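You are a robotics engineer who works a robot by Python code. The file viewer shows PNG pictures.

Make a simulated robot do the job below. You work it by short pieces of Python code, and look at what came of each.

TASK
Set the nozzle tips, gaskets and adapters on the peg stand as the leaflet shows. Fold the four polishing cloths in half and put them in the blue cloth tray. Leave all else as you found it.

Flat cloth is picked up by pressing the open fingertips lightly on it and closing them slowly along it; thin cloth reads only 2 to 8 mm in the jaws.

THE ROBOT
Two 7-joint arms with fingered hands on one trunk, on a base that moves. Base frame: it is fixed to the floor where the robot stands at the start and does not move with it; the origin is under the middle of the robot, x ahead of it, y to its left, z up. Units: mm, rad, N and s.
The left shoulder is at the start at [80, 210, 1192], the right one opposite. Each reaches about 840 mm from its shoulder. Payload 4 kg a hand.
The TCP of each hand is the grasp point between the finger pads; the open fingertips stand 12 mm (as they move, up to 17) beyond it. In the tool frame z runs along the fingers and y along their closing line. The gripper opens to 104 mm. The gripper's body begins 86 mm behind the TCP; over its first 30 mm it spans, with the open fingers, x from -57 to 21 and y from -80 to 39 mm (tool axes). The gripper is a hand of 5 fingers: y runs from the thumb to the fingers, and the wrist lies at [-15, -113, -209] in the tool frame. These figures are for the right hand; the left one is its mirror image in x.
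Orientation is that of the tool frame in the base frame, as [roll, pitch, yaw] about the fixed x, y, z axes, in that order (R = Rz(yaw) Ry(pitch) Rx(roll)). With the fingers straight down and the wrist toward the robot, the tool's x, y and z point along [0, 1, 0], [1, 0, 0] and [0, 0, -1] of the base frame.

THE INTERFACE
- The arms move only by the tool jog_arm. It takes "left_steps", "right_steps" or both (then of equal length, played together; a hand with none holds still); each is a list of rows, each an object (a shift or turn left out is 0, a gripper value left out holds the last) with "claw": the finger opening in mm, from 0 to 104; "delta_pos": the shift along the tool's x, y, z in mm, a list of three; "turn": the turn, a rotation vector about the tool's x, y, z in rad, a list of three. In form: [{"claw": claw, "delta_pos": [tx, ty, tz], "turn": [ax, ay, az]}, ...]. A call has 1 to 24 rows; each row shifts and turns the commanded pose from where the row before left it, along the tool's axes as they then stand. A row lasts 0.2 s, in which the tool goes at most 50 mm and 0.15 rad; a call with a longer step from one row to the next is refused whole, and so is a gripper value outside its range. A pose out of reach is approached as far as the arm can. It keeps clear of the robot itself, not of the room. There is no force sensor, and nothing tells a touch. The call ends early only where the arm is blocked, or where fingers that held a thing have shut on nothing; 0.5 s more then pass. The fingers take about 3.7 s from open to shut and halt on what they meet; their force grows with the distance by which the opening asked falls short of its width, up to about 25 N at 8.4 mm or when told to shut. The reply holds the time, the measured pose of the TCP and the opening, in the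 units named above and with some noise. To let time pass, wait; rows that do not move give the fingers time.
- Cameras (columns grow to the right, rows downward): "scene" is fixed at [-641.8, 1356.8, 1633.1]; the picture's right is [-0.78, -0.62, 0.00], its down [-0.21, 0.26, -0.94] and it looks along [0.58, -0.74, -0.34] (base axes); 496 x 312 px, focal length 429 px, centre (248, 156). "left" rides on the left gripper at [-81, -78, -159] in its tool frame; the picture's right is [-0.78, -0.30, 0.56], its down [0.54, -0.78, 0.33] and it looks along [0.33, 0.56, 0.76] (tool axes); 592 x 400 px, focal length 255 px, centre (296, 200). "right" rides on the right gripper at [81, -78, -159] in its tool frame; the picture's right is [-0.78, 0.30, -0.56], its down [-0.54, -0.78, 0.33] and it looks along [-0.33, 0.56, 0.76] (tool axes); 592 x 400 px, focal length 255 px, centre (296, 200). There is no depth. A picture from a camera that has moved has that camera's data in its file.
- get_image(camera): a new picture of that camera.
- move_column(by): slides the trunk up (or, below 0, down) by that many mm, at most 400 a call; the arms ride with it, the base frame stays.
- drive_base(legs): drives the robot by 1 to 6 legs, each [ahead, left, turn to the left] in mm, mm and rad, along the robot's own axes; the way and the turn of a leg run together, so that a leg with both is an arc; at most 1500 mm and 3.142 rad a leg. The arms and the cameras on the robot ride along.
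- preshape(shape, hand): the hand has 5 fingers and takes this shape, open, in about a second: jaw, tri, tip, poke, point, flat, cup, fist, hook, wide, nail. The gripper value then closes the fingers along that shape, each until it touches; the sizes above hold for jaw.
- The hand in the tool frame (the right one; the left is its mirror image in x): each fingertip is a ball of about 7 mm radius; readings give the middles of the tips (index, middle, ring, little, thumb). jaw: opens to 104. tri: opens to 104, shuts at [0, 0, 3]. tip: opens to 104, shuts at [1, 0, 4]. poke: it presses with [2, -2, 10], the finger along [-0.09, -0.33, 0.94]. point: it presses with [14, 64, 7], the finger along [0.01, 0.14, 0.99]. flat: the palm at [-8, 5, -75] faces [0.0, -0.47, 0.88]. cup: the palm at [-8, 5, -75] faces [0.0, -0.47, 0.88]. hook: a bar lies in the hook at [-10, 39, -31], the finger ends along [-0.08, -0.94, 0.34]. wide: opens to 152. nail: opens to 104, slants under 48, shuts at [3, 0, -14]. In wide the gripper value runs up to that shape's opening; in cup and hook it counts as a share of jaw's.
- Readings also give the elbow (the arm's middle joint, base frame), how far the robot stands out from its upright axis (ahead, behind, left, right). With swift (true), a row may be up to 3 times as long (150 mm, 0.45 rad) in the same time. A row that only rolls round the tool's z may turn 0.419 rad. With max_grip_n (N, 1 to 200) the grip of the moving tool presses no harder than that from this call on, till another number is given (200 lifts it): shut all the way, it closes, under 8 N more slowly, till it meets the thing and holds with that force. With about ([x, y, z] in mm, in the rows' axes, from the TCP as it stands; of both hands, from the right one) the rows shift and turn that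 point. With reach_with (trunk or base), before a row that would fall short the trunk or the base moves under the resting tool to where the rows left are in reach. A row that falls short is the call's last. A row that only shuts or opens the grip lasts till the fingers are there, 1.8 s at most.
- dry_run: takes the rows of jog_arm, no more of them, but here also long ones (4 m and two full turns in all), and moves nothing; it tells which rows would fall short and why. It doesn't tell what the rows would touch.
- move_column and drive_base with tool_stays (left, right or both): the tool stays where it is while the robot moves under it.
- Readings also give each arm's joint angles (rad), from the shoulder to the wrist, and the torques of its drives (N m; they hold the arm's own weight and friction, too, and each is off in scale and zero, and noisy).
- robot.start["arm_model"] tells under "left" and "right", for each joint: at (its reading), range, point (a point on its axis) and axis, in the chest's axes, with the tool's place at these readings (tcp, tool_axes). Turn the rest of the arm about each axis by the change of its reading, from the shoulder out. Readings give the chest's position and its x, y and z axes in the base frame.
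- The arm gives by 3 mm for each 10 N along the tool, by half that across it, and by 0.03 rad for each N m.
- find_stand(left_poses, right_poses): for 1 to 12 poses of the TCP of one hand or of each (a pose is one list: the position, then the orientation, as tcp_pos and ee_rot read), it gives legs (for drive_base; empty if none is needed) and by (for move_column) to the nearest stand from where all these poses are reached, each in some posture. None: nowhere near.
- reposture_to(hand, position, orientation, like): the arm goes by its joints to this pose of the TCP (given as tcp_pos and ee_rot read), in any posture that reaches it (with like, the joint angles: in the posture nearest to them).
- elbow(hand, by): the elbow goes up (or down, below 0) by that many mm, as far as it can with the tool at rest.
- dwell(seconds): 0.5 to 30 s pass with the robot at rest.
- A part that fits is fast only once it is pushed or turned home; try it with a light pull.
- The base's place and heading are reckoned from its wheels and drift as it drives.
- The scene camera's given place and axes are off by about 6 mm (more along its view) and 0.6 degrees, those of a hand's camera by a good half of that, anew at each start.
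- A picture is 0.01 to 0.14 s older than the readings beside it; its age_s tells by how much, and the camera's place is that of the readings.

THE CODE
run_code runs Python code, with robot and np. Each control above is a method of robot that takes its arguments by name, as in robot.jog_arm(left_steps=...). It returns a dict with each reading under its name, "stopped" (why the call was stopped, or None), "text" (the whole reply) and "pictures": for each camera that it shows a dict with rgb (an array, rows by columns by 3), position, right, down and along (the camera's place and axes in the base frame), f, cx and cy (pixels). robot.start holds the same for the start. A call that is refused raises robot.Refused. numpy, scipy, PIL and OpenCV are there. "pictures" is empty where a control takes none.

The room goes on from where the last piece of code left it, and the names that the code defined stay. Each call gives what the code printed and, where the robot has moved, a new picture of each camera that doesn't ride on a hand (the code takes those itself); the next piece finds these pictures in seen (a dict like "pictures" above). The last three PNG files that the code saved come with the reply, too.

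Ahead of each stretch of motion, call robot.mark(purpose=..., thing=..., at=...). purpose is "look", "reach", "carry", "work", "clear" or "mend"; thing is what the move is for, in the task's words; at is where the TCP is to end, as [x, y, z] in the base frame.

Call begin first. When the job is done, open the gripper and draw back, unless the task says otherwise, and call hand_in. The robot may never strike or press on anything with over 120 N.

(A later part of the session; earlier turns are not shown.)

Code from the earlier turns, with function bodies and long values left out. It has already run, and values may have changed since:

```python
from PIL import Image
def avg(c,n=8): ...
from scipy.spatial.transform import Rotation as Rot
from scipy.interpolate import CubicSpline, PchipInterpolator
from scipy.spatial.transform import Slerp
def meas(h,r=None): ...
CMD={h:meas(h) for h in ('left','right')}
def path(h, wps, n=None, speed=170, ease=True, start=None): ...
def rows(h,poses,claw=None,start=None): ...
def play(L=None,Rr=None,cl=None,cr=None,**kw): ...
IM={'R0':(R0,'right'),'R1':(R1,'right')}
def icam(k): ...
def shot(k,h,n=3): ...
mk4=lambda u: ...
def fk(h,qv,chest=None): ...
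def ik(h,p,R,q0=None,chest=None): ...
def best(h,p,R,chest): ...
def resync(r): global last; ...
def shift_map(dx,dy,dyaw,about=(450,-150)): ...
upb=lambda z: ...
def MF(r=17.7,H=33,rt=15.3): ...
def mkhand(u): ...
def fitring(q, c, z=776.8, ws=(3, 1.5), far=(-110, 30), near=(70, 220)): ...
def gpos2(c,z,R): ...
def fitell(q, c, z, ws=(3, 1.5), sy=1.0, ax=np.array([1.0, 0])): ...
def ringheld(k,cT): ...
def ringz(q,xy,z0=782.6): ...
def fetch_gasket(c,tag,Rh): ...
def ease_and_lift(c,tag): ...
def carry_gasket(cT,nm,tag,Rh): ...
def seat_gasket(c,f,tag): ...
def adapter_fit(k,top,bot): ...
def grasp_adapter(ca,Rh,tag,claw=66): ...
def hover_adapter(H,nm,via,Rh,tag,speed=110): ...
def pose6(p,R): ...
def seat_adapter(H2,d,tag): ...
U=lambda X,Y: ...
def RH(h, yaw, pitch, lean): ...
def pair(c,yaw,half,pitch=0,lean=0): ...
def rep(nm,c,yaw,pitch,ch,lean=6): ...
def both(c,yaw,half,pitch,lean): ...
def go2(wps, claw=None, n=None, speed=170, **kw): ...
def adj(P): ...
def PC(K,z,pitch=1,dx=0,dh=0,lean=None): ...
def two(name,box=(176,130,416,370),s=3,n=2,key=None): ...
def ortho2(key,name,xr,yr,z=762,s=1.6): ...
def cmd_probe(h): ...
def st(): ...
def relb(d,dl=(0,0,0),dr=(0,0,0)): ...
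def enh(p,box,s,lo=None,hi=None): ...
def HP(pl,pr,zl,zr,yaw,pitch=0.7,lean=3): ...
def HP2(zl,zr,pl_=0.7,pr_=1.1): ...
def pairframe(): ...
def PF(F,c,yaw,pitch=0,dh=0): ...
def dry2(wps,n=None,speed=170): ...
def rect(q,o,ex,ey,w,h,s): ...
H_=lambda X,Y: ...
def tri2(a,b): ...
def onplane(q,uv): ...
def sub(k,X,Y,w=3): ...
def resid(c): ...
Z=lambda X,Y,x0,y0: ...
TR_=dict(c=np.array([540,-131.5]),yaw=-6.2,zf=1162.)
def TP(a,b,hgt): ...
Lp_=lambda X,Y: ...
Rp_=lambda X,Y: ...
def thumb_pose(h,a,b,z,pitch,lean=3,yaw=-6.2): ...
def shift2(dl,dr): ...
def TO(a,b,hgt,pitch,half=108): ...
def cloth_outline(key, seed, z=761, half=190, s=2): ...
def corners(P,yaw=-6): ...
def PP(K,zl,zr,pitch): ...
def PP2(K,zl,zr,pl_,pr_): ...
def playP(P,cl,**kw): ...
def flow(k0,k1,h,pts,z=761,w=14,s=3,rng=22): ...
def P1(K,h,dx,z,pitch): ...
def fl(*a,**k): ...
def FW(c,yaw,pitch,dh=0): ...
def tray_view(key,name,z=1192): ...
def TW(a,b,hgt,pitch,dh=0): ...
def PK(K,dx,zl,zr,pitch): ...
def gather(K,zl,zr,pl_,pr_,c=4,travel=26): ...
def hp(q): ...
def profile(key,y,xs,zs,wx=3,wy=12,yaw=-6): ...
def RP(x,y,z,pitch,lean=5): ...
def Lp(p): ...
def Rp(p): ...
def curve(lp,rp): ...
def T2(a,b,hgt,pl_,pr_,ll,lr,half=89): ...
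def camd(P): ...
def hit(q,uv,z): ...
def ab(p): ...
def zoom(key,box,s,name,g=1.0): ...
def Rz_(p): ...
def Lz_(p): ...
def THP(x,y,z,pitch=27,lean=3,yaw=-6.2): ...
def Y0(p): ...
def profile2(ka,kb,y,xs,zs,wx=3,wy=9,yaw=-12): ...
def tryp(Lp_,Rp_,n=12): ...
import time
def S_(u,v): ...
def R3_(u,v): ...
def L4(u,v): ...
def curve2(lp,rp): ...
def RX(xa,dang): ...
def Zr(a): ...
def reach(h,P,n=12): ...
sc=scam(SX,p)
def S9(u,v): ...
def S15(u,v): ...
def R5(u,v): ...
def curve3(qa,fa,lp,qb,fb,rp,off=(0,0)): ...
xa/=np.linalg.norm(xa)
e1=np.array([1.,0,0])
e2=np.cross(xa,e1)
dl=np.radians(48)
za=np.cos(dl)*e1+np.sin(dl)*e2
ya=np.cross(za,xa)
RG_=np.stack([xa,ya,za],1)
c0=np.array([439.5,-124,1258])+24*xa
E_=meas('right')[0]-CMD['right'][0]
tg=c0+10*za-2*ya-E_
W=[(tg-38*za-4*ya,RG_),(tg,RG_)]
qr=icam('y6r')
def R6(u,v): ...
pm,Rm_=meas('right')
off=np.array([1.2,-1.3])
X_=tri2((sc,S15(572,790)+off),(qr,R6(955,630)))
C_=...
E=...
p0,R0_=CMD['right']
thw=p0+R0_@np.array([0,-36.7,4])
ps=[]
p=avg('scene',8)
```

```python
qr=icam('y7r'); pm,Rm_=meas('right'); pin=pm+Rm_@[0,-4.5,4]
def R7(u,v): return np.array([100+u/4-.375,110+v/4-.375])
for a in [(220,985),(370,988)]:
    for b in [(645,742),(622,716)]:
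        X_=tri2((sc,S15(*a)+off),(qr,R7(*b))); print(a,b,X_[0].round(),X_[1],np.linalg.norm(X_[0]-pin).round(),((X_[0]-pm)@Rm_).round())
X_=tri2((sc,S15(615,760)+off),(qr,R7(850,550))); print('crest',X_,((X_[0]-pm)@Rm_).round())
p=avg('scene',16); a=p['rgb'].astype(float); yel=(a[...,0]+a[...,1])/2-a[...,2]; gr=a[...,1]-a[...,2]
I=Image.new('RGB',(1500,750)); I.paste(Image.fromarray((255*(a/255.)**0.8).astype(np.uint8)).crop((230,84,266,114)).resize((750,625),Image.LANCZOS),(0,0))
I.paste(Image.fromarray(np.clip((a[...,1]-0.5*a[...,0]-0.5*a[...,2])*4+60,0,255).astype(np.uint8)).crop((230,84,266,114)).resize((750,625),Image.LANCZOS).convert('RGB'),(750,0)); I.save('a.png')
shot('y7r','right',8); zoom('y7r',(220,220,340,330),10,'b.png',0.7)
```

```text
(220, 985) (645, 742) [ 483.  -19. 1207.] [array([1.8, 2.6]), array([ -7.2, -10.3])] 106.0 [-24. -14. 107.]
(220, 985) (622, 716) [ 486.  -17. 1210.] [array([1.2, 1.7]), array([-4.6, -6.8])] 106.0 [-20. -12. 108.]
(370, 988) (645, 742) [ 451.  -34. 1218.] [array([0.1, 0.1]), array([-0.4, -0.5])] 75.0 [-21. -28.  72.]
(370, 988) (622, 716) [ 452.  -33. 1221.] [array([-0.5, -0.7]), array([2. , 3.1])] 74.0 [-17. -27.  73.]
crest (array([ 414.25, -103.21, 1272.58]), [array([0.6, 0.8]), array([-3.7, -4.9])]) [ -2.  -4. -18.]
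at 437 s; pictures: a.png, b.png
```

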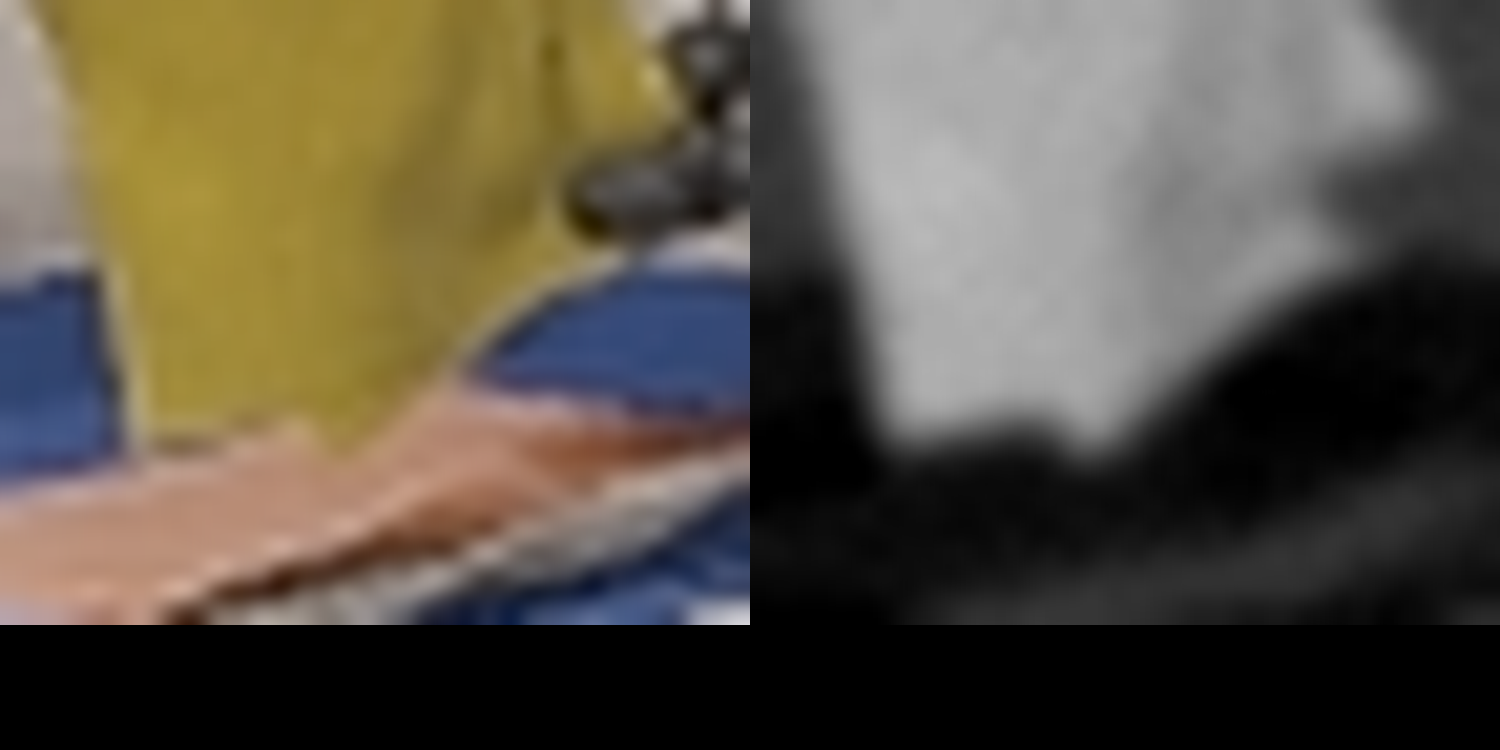

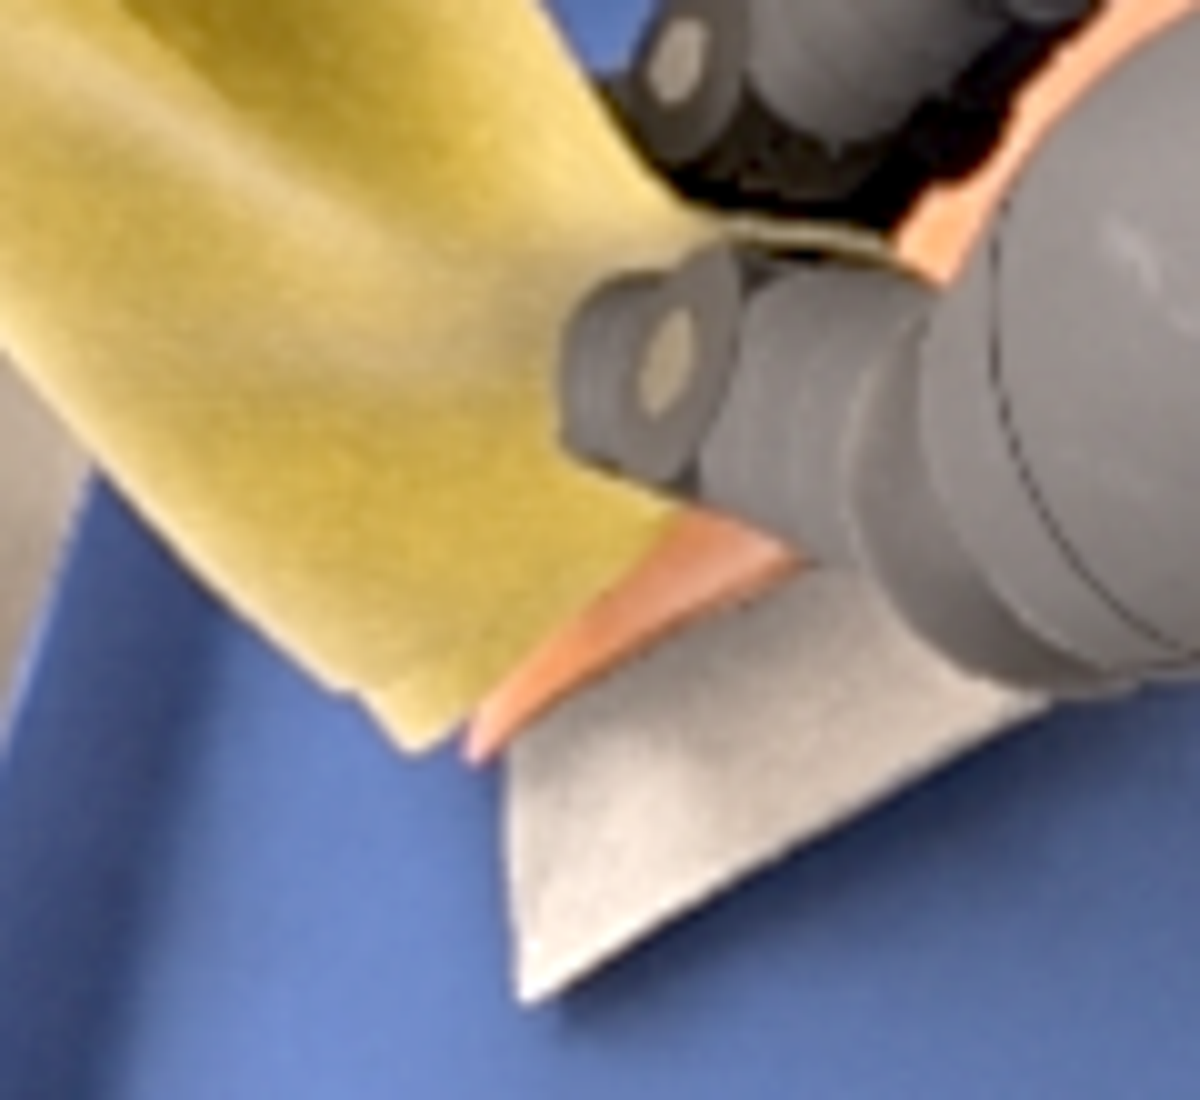

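```python
PINL=np.array([0,-7,3.]); PINR=np.array([0,-4.5,4.])
def pins(P): return P['left'][0]+P['left'][1]@PINL, P['right'][0]+P['right'][1]@PINR
DL=np.linalg.norm(np.subtract(*pins(CMD))); print('pin distance',DL)
def T3(aL,hL,aR,hR,b,pl_,pr_,ll,lr,D=None):
    # pinch points given in tray terms; b is the middle
    D=D or DL; half=np.sqrt(D**2-(aL-aR)**2-(hL-hR)**2)/2; yaw=TR_['yaw']-np.degrees(np.arctan2(aL-aR,2*half))
    RL,RR=RH('left',yaw,pl_,ll),RH('right',yaw,pr_,lr)
    return {'left':(TP(aL,b+half,hL)-RL@PINL,RL),'right':(TP(aR,b-half,hR)-RR@PINR,RR)}
def body(h,P):
    s=1 if h=='right' else -1
    pts=[((81*s,-78,-159),22),((45*s,-85,-165),14),((-15*s,-113,-209),48),((-15*s,-60,-135),45),((-15*s,5,-100),42),((-15*s,10,-50),35),((0,-45,-60),22),((0,0,-10),20)]
    return np.array([P[0]+P[1]@np.array(p) for p,_ in pts]),np.array([r for _,r in pts])
def clear(P):
    a,ra=body('left',P['left']); b,rb=body('right',P['right']); Dm=np.linalg.norm(a[:,None]-b[None],axis=2)-ra[:,None]-rb[None]; i=np.unravel_index(Dm.argmin(),Dm.shape); return round(Dm.min()),tuple(int(k) for k in i)
END=T3(20,178,20,148,-4,8,14,3,9)
def blend(P0,P1,n):
    l0,r0=pins(P0); l1,r1=pins(P1); u0=(l0-r0)/np.linalg.norm(l0-r0); u1=(l1-r1)/np.linalg.norm(l1-r1); out=[]
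    t=np.arange(1,n+1)/n; a=0.22; tt=np.linspace(0,1,1001); v=np.minimum(1,np.minimum(tt,1-tt)/a+0.12); c=np.r_[0,np.cumsum((v[1:]+v[:-1])/2)]; t=np.interp(t,tt,c/c[-1])
    ax=np.cross(u0,u1); ang=np.arcsin(np.linalg.norm(ax)) if u0@u1>0 else np.pi-np.arcsin(np.linalg.norm(ax)); ax/=np.linalg.norm(ax)
    for s in t:
        u=Rot.from_rotvec(ax*ang*s).apply(u0); r_=r0+(r1-r0)*np.array([s**1.3,s**1.2,1-(1-s)**2]); l_=r_+u*(DL-3*np.sin(np.pi*s))
        RL=Slerp([0,1],Rot.from_matrix([P0['left'][1],P1['left'][1]]))(min(1,s*1.0)).as_matrix(); RR=Slerp([0,1],Rot.from_matrix([P0['right'][1],P1['right'][1]]))(s).as_matrix()
        out.append({'left':(l_-RL@PINL,RL),'right':(r_-RR@PINR,RR)})
    return out
PB=blend(dict(CMD),END,18)
for P in PB: print(P['left'][0].round(),P['right'][0].round(),clear(P))
def dryP(P):
    t=robot.dry_run(**{h+'_steps':rows(h,[q[h] for q in P]) for h in ('left','right')})['text'].split('left fingertips')[0]; print(t); return 'every row is in reach' in t
dryP(PB)
for aa in (45,60,75):
    for pl_,pr_ in ((4,10),(10,14)):
        print(aa,pl_,pr_,end=' '); dryP(PB[2::3]+[T3(aa,150,aa,124,-4,pl_,pr_,3,9),T3(aa,115,aa,84,-4,pl_,pr_,3,9)])
```

```text
pin distance 190.88828520231272
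[ 433.   -8. 1448.] [ 430.  -94. 1270.] (128, (3, 0))
[ 436.   -6. 1448.] [ 431.  -97. 1273.] (123, (3, 0))
[ 441.   -3. 1447.] [ 435. -102. 1277.] (116, (3, 0))
[ 448.   -1. 1445.] [ 440. -110. 1283.] (108, (3, 0))
[ 456.    1. 1442.] [ 447. -119. 1288.] (101, (3, 0))
[ 465.    1. 1438.] [ 454. -128. 1292.] (96, (3, 0))
[ 474.   -0. 1433.] [ 461. -138. 1296.] (91, (3, 0))
[ 483.   -2. 1427.] [ 469. -148. 1300.] (88, (3, 0))
[ 492.   -5. 1420.] [ 477. -158. 1303.] (86, (3, 0))
[ 502.   -8. 1412.] [ 485. -168. 1306.] (78, (0, 0))
[ 512.  -13. 1404.] [ 494. -179. 1309.] (66, (0, 0))
[ 523.  -18. 1395.] [ 503. -190. 1311.] (55, (0, 0))
[ 533.  -25. 1385.] [ 513. -201. 1312.] (46, (0, 0))
[ 544.  -32. 1374.] [ 522. -213. 1314.] (39, (0, 0))
[ 554.  -40. 1362.] [ 532. -224. 1314.] (34, (0, 0))
[ 562.  -47. 1353.] [ 539. -233. 1315.] (31, (0, 0))
[ 567.  -52. 1347.] [ 544. -239. 1315.] (30, (0, 0))
[ 570.  -54. 1344.] [ 547. -242. 1315.] (29, (0, 0))
every row is in reach

45 4 10 every row is in reach

45 10 14 every row is in reach

60 4 10 every row is in reach

60 10 14 every row is in reach

75 4 10 left hand would fall short: row 7, 8 (row 7: joint 4 at its end (1 is at the shoulder); short by 14.0 mm and 0.017 rad; no clear posture reaches the last pose from here; it does with the base 100.0 mm ahead and 0.0 to the left; it does with the tool turned by [-0.052, -0.524, 0.035] rad about the base axes; with reach_with the robot looks for a place from which the rows are in reach)

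75 10 14 every row is in reach
at 437 s; pictures: scene
```

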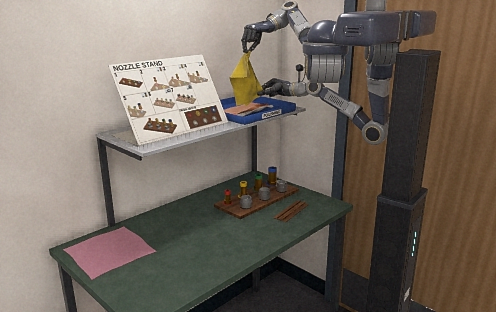

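```python
END=T3(52,176,52,148,-4,8,13,3,9)
PB=blend(dict(CMD),END,19)
if dryP(PB):
    robot.mark(purpose='carry',thing='yellow polishing cloth',at=END['right'][0].round().tolist())
    r=playP(PB,None)
    st(); time.sleep(1.0)
    shot('y8l','left',3); shot('y8r','right',3)
    ims=[Image.fromarray((255*(IM['y8'+k][0]['rgb']/255.)**0.8).astype(np.uint8)).resize((1184,800),Image.BICUBIC) for k in 'lr']
    ims[0].save('a.png'); ims[1].save('b.png')
    p=avg('scene',8); Image.fromarray((255*(p['rgb']/255.)**0.8).astype(np.uint8)).crop((205,55,295,130)).resize((1080,900),Image.BICUBIC).save('c.png')
```

```text
every row is in reach

left tcp [ 602.7  -55.3 1342. ] err [0.75 1.98 0.06] roterr(mrad) [-0.  0.  7.] grip 0.0 elbow [173.0, 47.0, 1463.0]
right tcp [ 577.9 -243.9 1315.1] err [-0.58  1.55  0.24] roterr(mrad) [ 2.  2. -2.] grip 0.0 elbow [158.0, -354.0, 1353.0]
t 441.6 stopped None chest [-129.3, 34.7, 1459.9]
left [0.7 2.  0.1] [[601.6, -63.0, 1339.7], [601.5, -45.7, 1338.3], [590.0, -56.2, 1336.7]] [[-7.6, -0.6, 2.6], [9.6, -2.7, 2.9], [-2.0, -13.2, 3.6]]
right [-0.6  1.6  0.2] [[580.0, -234.9, 1313.8], [579.4, -251.3, 1309.8], [568.3, -241.1, 1309.9]] [[8.8, 0.8, 2.9], [-8.0, 1.1, 4.5], [1.2, -10.8, 3.1]]
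at 442 s; pictures: scene, a.png, b.png, c.png
```

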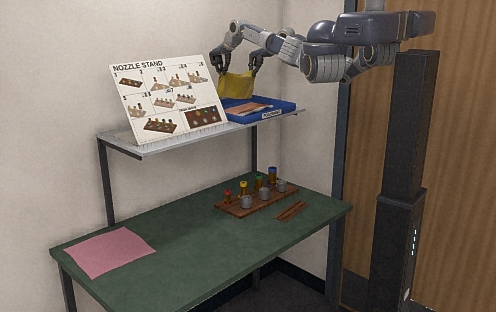

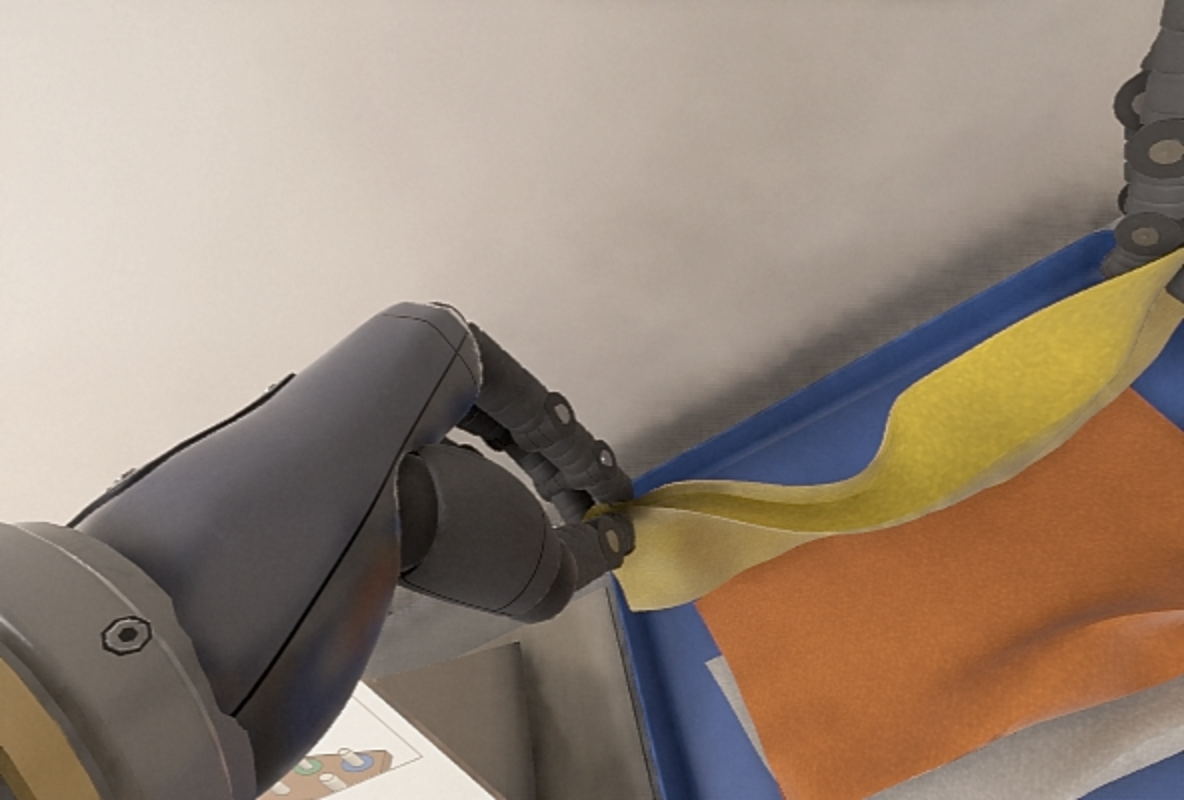

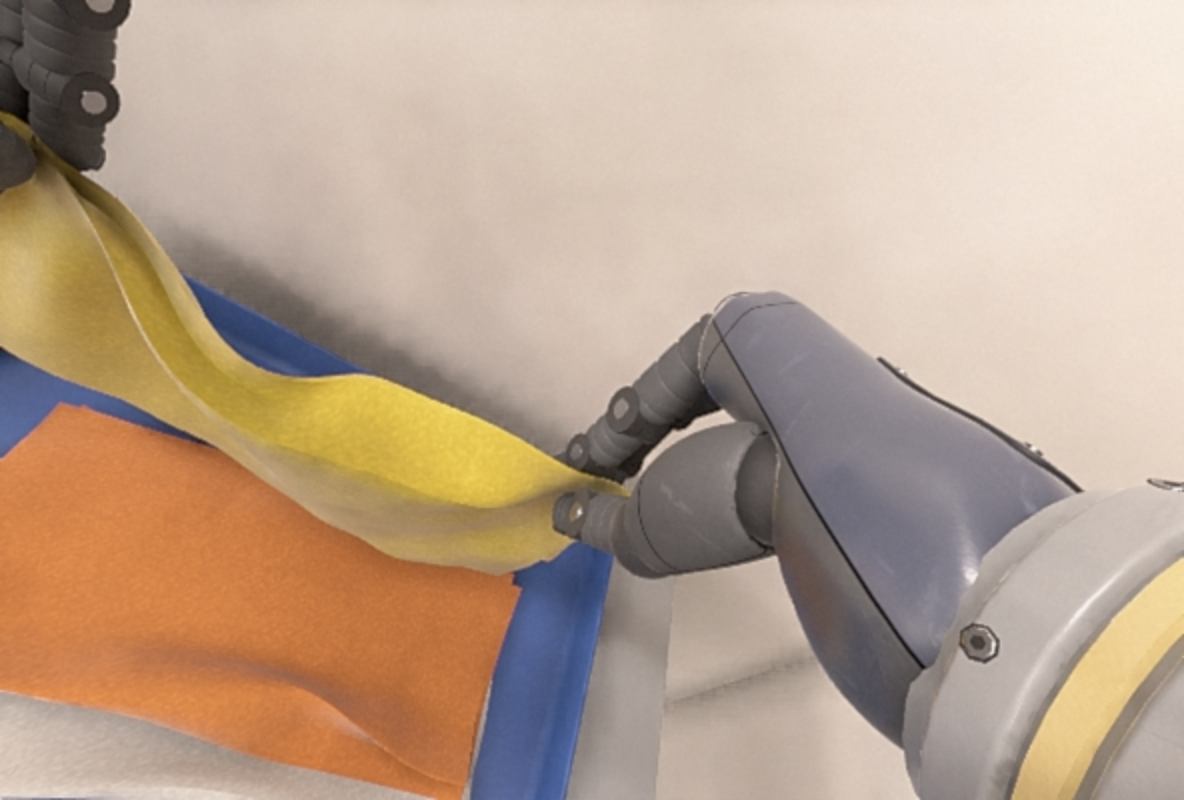

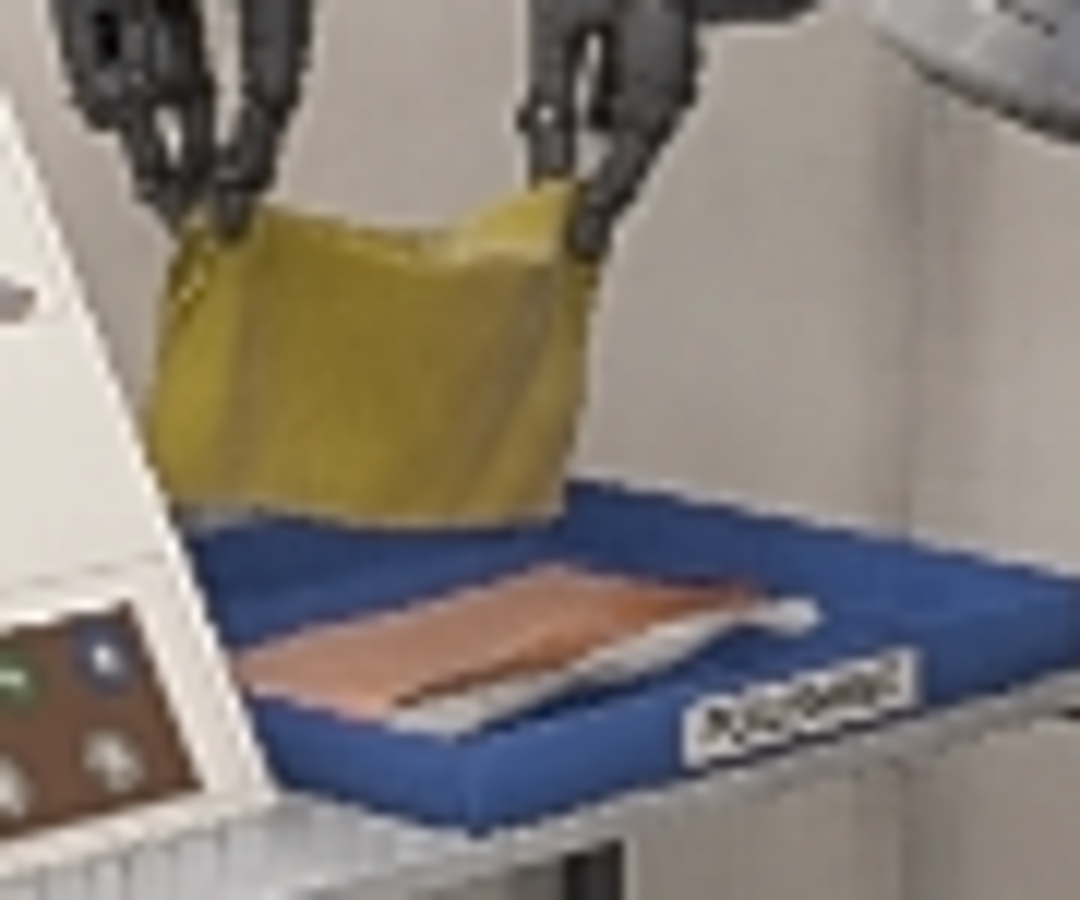

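```python
ql,qr=icam('y8l'),icam('y8r')
def S12(u,v): return np.array([205+u/12-.5,55+v/12-.5])
H2=lambda u,v: np.array([u/2-.25,v/2-.25])
for nm,a,b in (('NR',S12(560,520)+off,H2(545,562)),('NRb',S12(560,520)+off,H2(508,574))):
    X_=tri2((sc,a),(qr,b)); print(nm,ab(X_[0]),X_[1])
print('R1'); C1=curve3(ql,H2,[(640,507),(700,510),(760,522),(820,533),(870,531),(930,514),(1000,482),(1070,428),(1120,360),(1160,295)],qr,H2,[(75,195),(120,290),(160,365),(220,415),(300,447),(400,480),(470,505)])
print([ab(c) for c in C1])
print('R2'); C2=curve3(ql,H2,[(640,497),(690,481),(760,483),(830,483),(868,465),(888,420),(910,385),(1000,335),(1100,290)],qr,H2,[(100,185),(160,255),(215,330),(290,377),(360,375),(450,405),(540,450)])
print([ab(c) for c in C2])
print('edge'); C3=curve3(sc,S12,[(180,512),(260,515),(350,525),(450,532),(560,520)],qr,H2,[(20,358),(100,393),(180,428),(270,485),(340,527),(400,558),(480,570)],off)
print([ab(c) for c in C3])
for z in (1228,1235): print('NL',ab(hit(ql,H2(632,611),z)))
print([ab(p_) for p_ in pins({h:meas(h) for h in ('left','right')})])
```

```text
NR [  90. -128.   27.] [array([0.3, 0.1]), array([-0.4, -1.4])]
NRb [  70. -107.   33.] [array([0.3, 0.1]), array([-0.4, -1.3])]
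R1
   (75, 195) [963. 499.] [ 519.9 -132.3 1407.6] 0.1
   (120, 290) [748. 520.] [ 568.   -96.7 1332.3] 0.1
   (160, 365) [812. 531.] [ 559.8 -110.  1318.7] 0.0
   (220, 415) [752. 520.] [ 646.3  -76.2 1157.6] 0.0
   (300, 447) [999. 482.] [ 539.7 -154.7 1337.1] 0.3
   (400, 480) [1074.  423.] [ 545.6 -179.8 1328.1] 0.3
   (470, 505) [1108.  376.] [ 558.6 -204.6 1306.1] 0.4
[array([-15.,   7., 246.]), array([ 29.,  48., 170.]), array([ 22.,  34., 157.]), array([105.,  77.,  -4.]), array([  7., -13., 175.]), array([ 16., -37., 166.]), array([ 31., -61., 144.])]
R2
   (100, 185) [679. 485.] [ 580.7  -86.5 1351.7] 0.0
   (160, 255) [689. 481.] [ 604.7  -82.  1310.4] 0.0
   (215, 330) [681. 484.] [ 689.2  -49.6 1174.5] 0.0
   (290, 377) [873. 454.] [ 568.9 -139.4 1322.7] 0.0
   (360, 375) [900. 400.] [ 577.8 -156.1 1324.8] 0.0
   (450, 405) [994. 339.] [ 575.4 -184.7 1330.7] 0.3
   (540, 450) [1100.  290.] [ 576.3 -217.9 1322.5] 9.7
[array([ 41.,  59., 190.]), array([ 64.,  66., 148.]), array([144., 108.,  12.]), array([ 35.,   5., 161.]), array([ 45., -10., 163.]), array([ 46., -39., 169.]), array([ 50., -72., 160.])]
edge
   (20, 358) [190. 512.] [ 594.9  -33.6 1235.2] 0.0
   (100, 393) [237. 514.] [ 594.9  -59.8 1230. ] 0.1
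   (180, 428) [288. 518.] [ 595.1  -89.  1223.6] 0.0
   (270, 485) [373. 527.] [ 587.7 -130.2 1214.2] 0.0
   (340, 527) [443. 532.] [ 582.1 -165.2 1207.1] 0.0
   (400, 558) [503. 526.] [ 577.6 -196.8 1204.3] 0.1
   (480, 570) [550. 521.] [ 586.9 -238.8 1198. ] 0.0
[array([ 49., 113.,  73.]), array([52., 87., 68.]), array([55., 58., 62.]), array([52., 17., 52.]), array([ 50., -19.,  45.]), array([ 49., -51.,  42.]), array([ 63., -91.,  36.])]
NL [ 58. 146.  66.]
NL [ 55. 142.  73.]
[array([ 53.,  92., 176.]), array([ 51., -97., 148.])]
at 442 s; pictures: none, as the robot has not moved
```

```python
def strip(L,traj,c=18,mu=0.7,N=12,floor=0.0,steps=9000):
    # quasi-static strip, clamped at the pinch; traj rows: a,h,pitch
    l=L/N; traj=np.array(traj,float); s=np.r_[0,np.cumsum(np.maximum(np.linalg.norm(np.diff(traj[:,:2],axis=0),axis=1),8))]; s/=s[-1]
    X=np.stack([np.full(N+1,traj[0,0]),traj[0,1]-l*np.arange(N+1)],1); V=np.zeros_like(X)
    kb=c**3/l; ks=6*kb/l**2; dt=0.35/np.sqrt((4*ks+16*kb/l**2)/l)*2; hist=[]
    for it in range(steps):
        u=np.clip((it/steps-0.1)/0.82,0,1); a,h,pt=[np.interp(u,s,traj[:,k]) for k in range(3)]
        X[0]=[a,h]; E=np.diff(X,axis=0); ln=np.linalg.norm(E,axis=1); T=E/ln[:,None]; th=np.unwrap(np.r_[np.radians(pt),np.arctan2(T[:,0],-T[:,1])]); m=kb*np.diff(th)
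        tq=-m+np.r_[m[1:],0]; Nn=np.stack([-T[:,1],T[:,0]],1); fe=(tq/ln)[:,None]*Nn-(ks*(ln-l))[:,None]*T
        Fo=np.zeros_like(X); Fo[1:]+=fe; Fo[:-1]-=fe; Fo[:,1]-=l; V=(V+dt*Fo/l)*(1-0.25*dt)
        nz=np.maximum(0,(floor-X[:,1])/dt-V[:,1]); V[:,1]+=nz; V[:,0]-=np.clip(V[:,0],-mu*nz,mu*nz); V[0]=0; X=X+dt*V
    return X
TRJ={'plain':[(52,140,13),(52,114,13),(10,90,13),(-25,50,12),(-45,18,10)],
 'vertical':[(52,140,13),(52,74,13),(25,62,12),(0,40,12),(-18,16,10)],
 'vert+back':[(52,140,13),(52,100,13),(62,76,13),(62,72,13),(35,62,12),(10,40,12),(-8,16,10)],
 'jog':[(52,140,13),(50,114,13),(30,100,10),(40,86,10),(62,76,13),(62,72,13),(35,62,12),(10,40,12),(-8,16,10)],
 'jog2':[(52,140,5),(50,114,0),(35,102,0),(50,88,5),(72,77,13),(72,72,13),(45,62,12),(20,40,12),(2,16,10)]}
for nm,tr in TRJ.items():
    print(nm,[(c_,mu,round(strip(116,tr,c_,mu)[-1,0]),round(strip(74,tr,c_,mu,N=8)[-1,0])) for c_ in (14,20) for mu in (0.4,0.9)])
```

```text
plain [(14, 0.4, 64, 13), (14, 0.9, 58, 13), (20, 0.4, 65, 16), (20, 0.9, 57, 5)]
vertical [(14, 0.4, 51, 54), (14, 0.9, 52, 53), (20, 0.4, 88, 52), (20, 0.9, 53, 54)]
vert+back [(14, 0.4, 51, 63), (14, 0.9, 52, 57), (20, 0.4, 53, 62), (20, 0.9, 53, 61)]
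jog [(14, 0.4, 51, 52), (14, 0.9, 52, 51), (20, 0.4, 54, 62), (20, 0.9, 53, 60)]
jog2 [(14, 0.4, 51, 62), (14, 0.9, 52, 61), (20, 0.4, 53, 72), (20, 0.9, 52, 71)]
at 442 s; pictures: none, as the robot has not moved
```

```python
def T4(aL,hL,aR,hR,pl_=8,pr_=12,ll=4,lr=7,b=-12,D=198):
    half=np.sqrt(D**2-(aL-aR)**2-(hL-hR)**2)/2; yaw=TR_['yaw']-0.5*np.degrees(np.arctan2(aL-aR,2*half))
    RL,RR=RH('left',yaw,pl_,ll),RH('right',yaw,pr_,lr); e=np.array([0,1.7,0])
    return {'left':(TP(aL,b+half,hL)-RL@PINL-e,RL),'right':(TP(aR,b-half,hR)-RR@PINR-e,RR)}
def spl(K,n,**kw):
    K=np.array(K,float); d=np.maximum(np.maximum(np.linalg.norm(np.diff(K[:,:2],axis=0),axis=1),np.linalg.norm(np.diff(K[:,2:4],axis=0),axis=1)),5); s=np.r_[0,np.cumsum(d)]; f=PchipInterpolator(s,K)
    t=np.arange(1,n+1)/n; a=min(0.3,2/n); tt=np.linspace(0,1,1001); v=np.minimum(1,np.minimum(tt,1-tt)/a+0.15); c=np.r_[0,np.cumsum((v[1:]+v[:-1])/2)]; t=np.interp(t,tt,c/c[-1])
    return [T4(*f(x*s[-1]),**kw) for x in t]
K=[(52,176,52,148,8,13,3,9,-4,191),(51,150,51,136,8,12,5,7,-11,198),(49,128,49,123,7,10,6,5,-12,198),(40,114,36,110,6,9,6,5,-12,198),(38,112,46,95,6,10,5,6,-12,197),(38,112,66,84,6,13,4,8,-12,196)]
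P=spl(K,12)
print([clear(p_)[0] for p_ in P])
if dryP(P):
    robot.mark(purpose='work',thing='yellow polishing cloth',at=P[-1]['right'][0].round().tolist())
    r=playP(P,None); st()
    shot('y9l','left',3); shot('y9r','right',3)
    ims=[Image.fromarray((255*(IM['y9'+k][0]['rgb']/255.)**0.8).astype(np.uint8)).resize((1184,800),Image.BICUBIC) for k in 'lr']
    ims[0].save('a.png'); ims[1].save('b.png')
    p=avg('scene',8); Image.fromarray((255*(p['rgb']/255.)**0.8).astype(np.uint8)).crop((205,55,295,130)).resize((1080,900),Image.BICUBIC).save('c.png')
```

```text
[28, 30, 30, 28, 26, 25, 26, 26, 26, 28, 30, 32]
every row is in reach

left tcp [ 587.3  -61.5 1278.2] err [-0.2   1.84  0.49] roterr(mrad) [-2.  0. -3.] grip 0.0 elbow [157.0, 32.0, 1428.0]
right tcp [ 590.8 -256.6 1251.6] err [-0.62  1.26  0.73] roterr(mrad) [-3.  0.  1.] grip 0.0 elbow [149.0, -350.0, 1330.0]
t 445.8 stopped None chest [-129.2, 34.6, 1460.3]
left [-0.2  1.8  0.5] [[586.6, -69.2, 1276.1], [585.3, -52.0, 1274.4], [574.5, -63.3, 1273.4]] [[-7.6, -0.6, 2.6], [9.6, -2.7, 2.9], [-2.0, -13.2, 3.6]]
right [-0.6  1.3  0.7] [[593.0, -247.5, 1248.7], [592.9, -264.0, 1246.4], [581.0, -255.6, 1246.1]] [[8.6, 1.2, 4.5], [-8.0, 1.1, 4.5], [0.2, -10.8, 3.2]]
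at 446 s; pictures: scene, a.png, b.png, c.png
```

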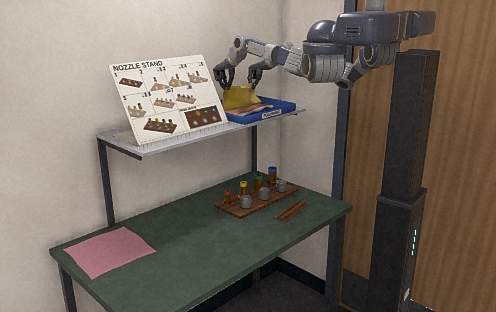

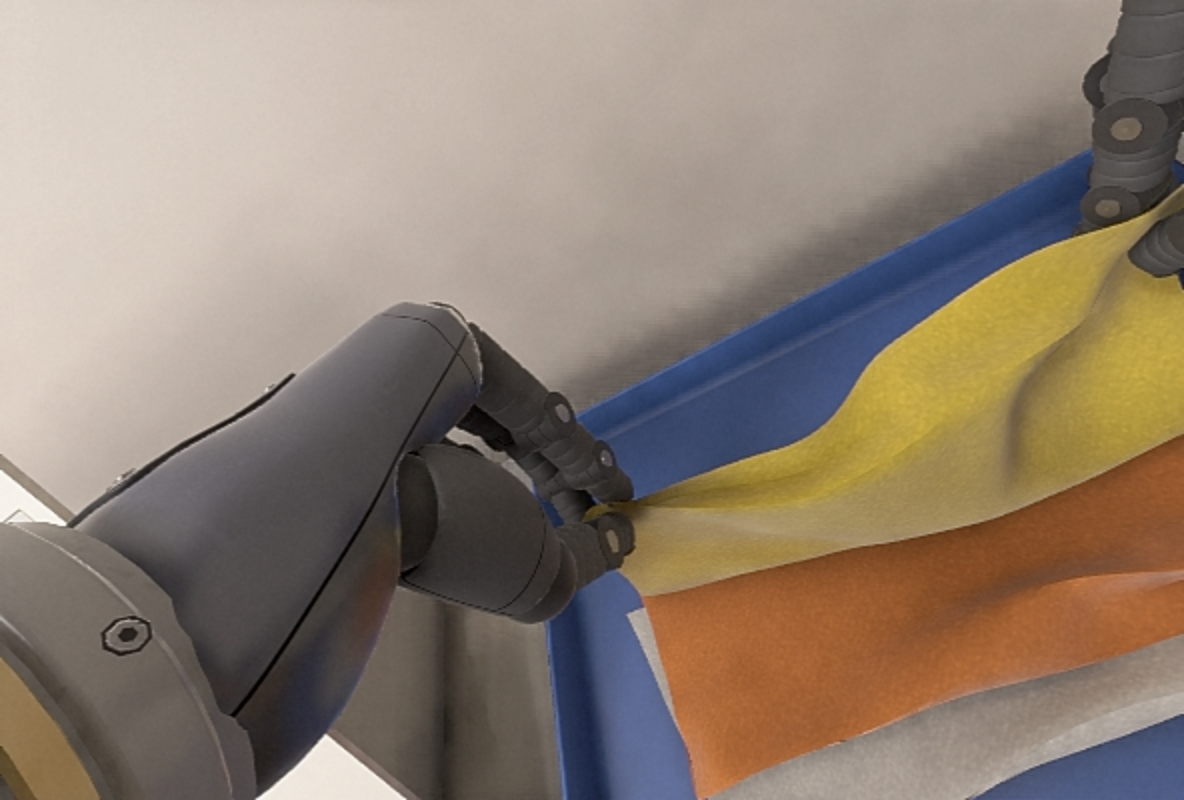

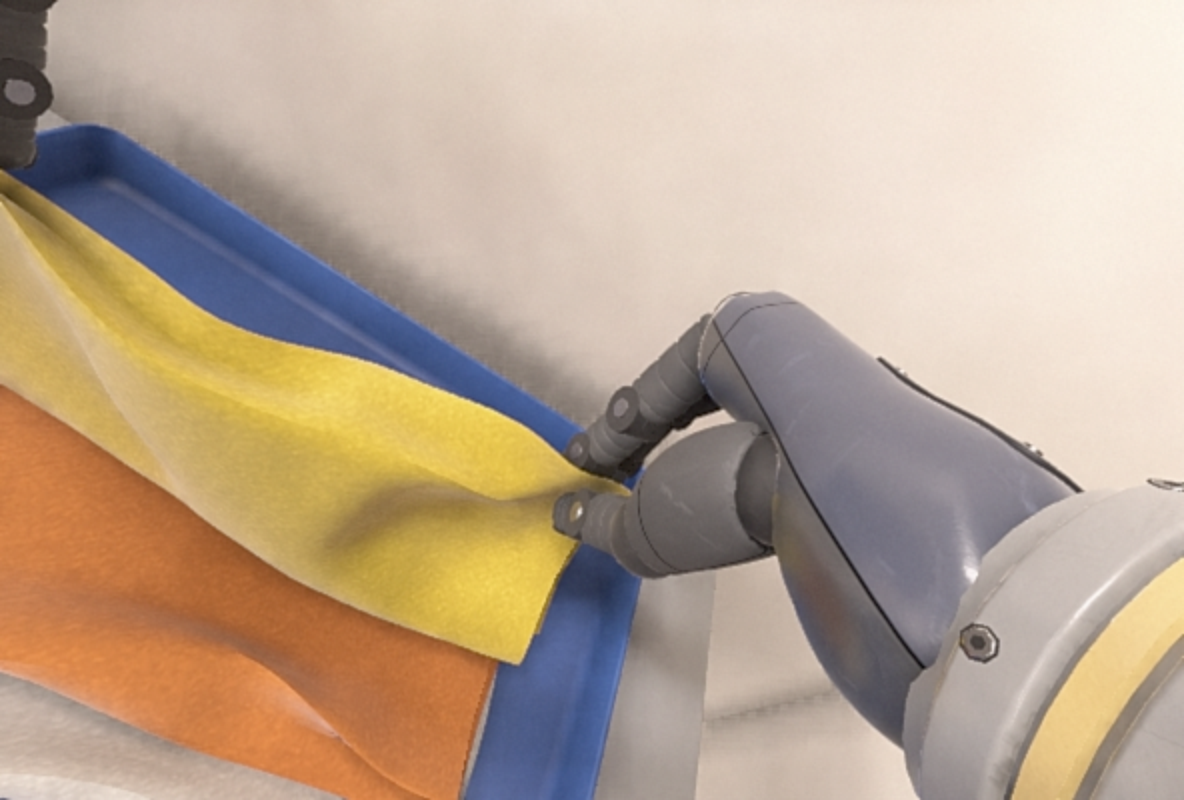

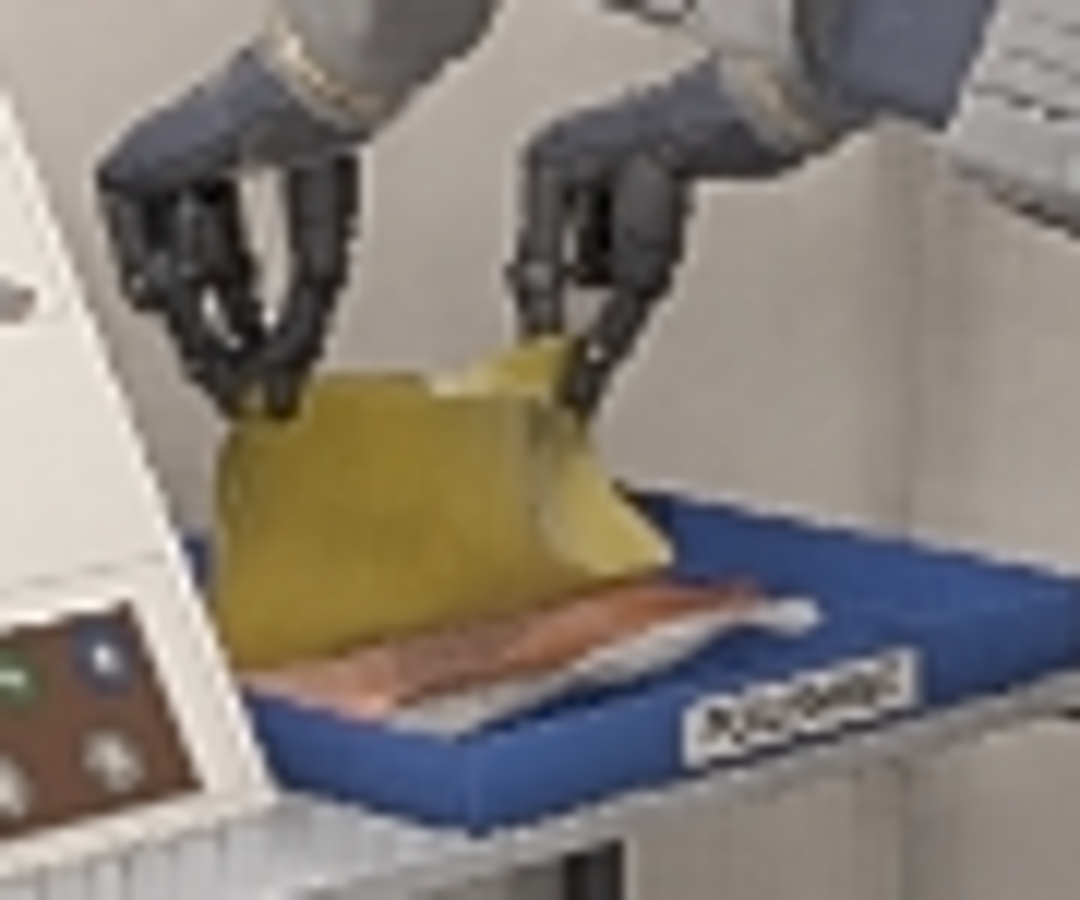

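```python
ql,qr=icam('y9l'),icam('y9r')
X_=tri2((sc,S12(672,560)+off),(qr,H2(520,665))); pinR=pins({h:meas(h) for h in ('left','right')})[1]; print(ab(X_[0]),X_[1],np.linalg.norm(X_[0]-pinR),ab(pinR))
for z in (1165,1172,1180,1190): print(z,ab(hit(qr,H2(540,632),z)))
C3=curve3(sc,S12,[(230,670),(320,655),(400,640),(500,605),(600,578),(672,565)],qr,H2,[(20,395),(100,447),(180,502),(270,565),(340,600),(420,632),(480,655)],off); print([ab(c) for c in C3])
shot('y9r','right',8); zoom('y9r',(200,220,340,360),8,'b.png',0.7)
```

```text
[  28. -127.   20.] [array([0.4, 0. ]), array([-0.7, -2.5])] 77.52916282021958 [  65. -109.   85.]
1165 [  49. -138.    3.]
1172 [  46. -136.   10.]
1180 [  43. -133.   18.]
1190 [  38. -130.   28.]
   (20, 395) [290. 660.] [ 574.7  -64.7 1177. ] 0.1
   (100, 447) [356. 648.] [ 568.3  -95.7 1176.4] 0.1
   (180, 502) [432. 629.] [ 559.2 -129.7 1178.8] 0.1
   (270, 565) [518. 600.] [ 548.1 -168.4 1184.2] 0.2
   (340, 600) [568. 587.] [ 544.9 -195.9 1184.9] 0.2
   (420, 632) [620. 574.] [ 544.  -228.  1184.2] 0.1
   (480, 655) [659. 567.] [ 544.3 -254.  1182.3] 0.0
[array([32., 80., 15.]), array([29., 49., 14.]), array([24., 14., 17.]), array([ 17., -26.,  22.]), array([ 17., -53.,  23.]), array([ 19., -85.,  22.]), array([  22., -111.,   20.])]
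at 446 s; pictures: b.png
```

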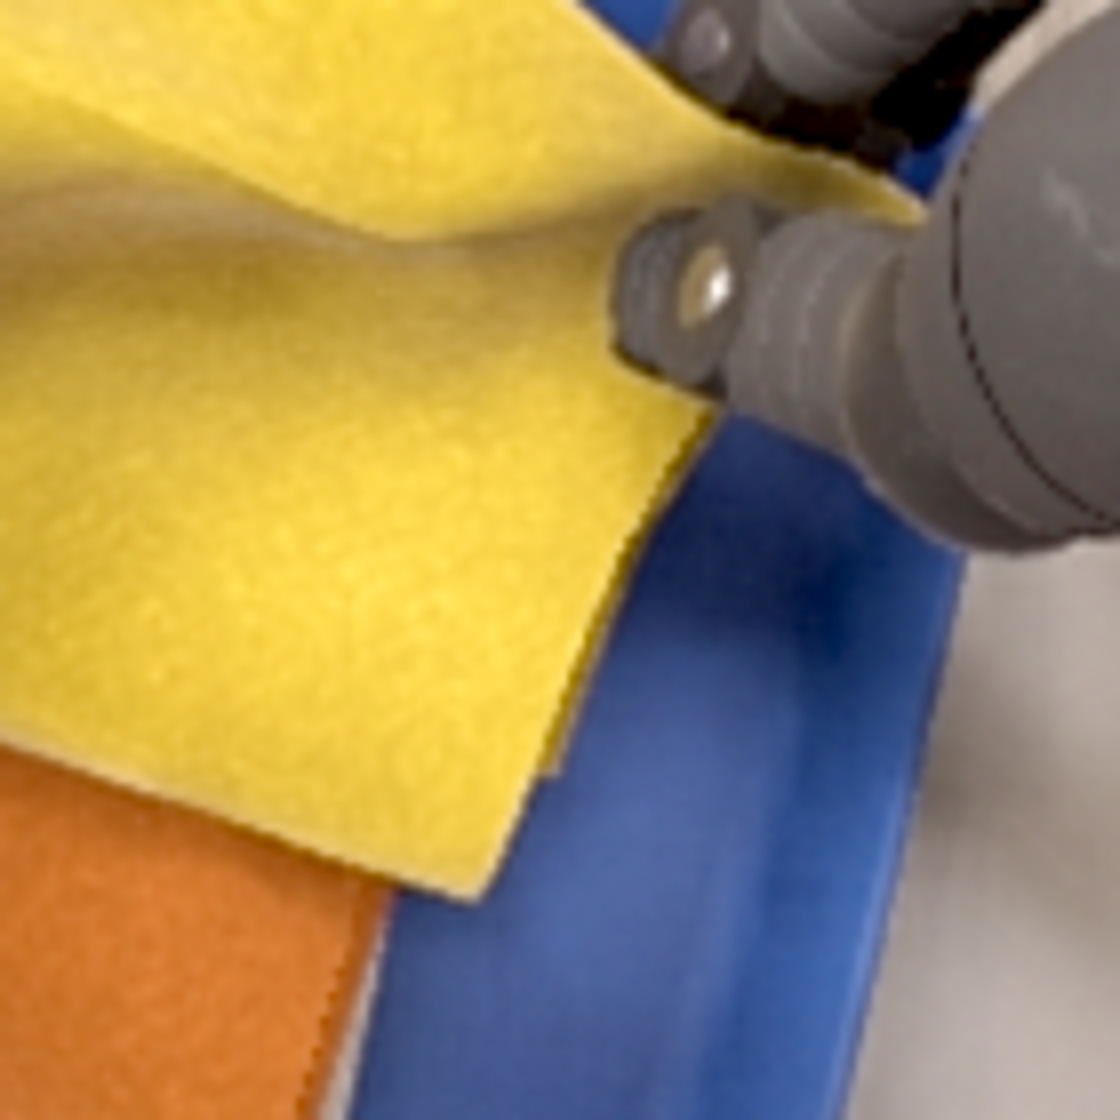

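```python
K=[(38,112,66,84,6,13,4,8,-12,196),(44,113,69,88,10,22,4,8,-12,196),(48,113,73,87,13,30,4,8,-12,196)]
P=spl(K,5)
print([clear(p_)[0] for p_ in P])
if dryP(P):
    robot.mark(purpose='work',thing='yellow polishing cloth',at=P[-1]['right'][0].round().tolist())
    r=playP(P,None); st()
    shot('x0l','left',3); shot('x0r','right',6)
    ims=[Image.fromarray((255*(IM['x0'+k][0]['rgb']/255.)**0.8).astype(np.uint8)).resize((1184,800),Image.BICUBIC) for k in 'lr']
    ims[0].save('a.png'); zoom('x0r',(170,220,350,400),6,'b.png',0.7)
    p=avg('scene',8); Image.fromarray((255*(p['rgb']/255.)**0.8).astype(np.uint8)).crop((205,55,295,130)).resize((1080,900),Image.BICUBIC).save('c.png')
```

```text
[33, 36, 41, 47, 51]
every row is in reach

left tcp [ 595.7  -61.9 1279.5] err [-1.28  2.21  0.01] roterr(mrad) [3. 4. 2.] grip 0.0 elbow [142.0, 22.0, 1411.0]
right tcp [ 595.6 -257.7 1255.4] err [-1.16  1.22  0.72] roterr(mrad) [-2. -2.  5.] grip 0.0 elbow [110.0, -347.0, 1280.0]
t 447.3 stopped None chest [-129.5, 34.5, 1460.3]
left [-1.3  2.2  0. ] [[595.3, -69.6, 1277.3], [594.9, -53.3, 1275.3], [583.5, -63.6, 1273.2]] [[-7.6, -0.6, 2.6], [8.8, -2.1, 3.3], [-2.0, -13.2, 3.6]]
right [-1.2  1.2  0.7] [[597.6, -249.3, 1254.1], [599.1, -265.1, 1251.1], [587.9, -256.8, 1247.3]] [[8.1, 0.8, 3.1], [-8.0, 1.1, 4.5], [0.2, -10.8, 3.2]]
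at 447 s; pictures: scene, a.png, b.png, c.png
```

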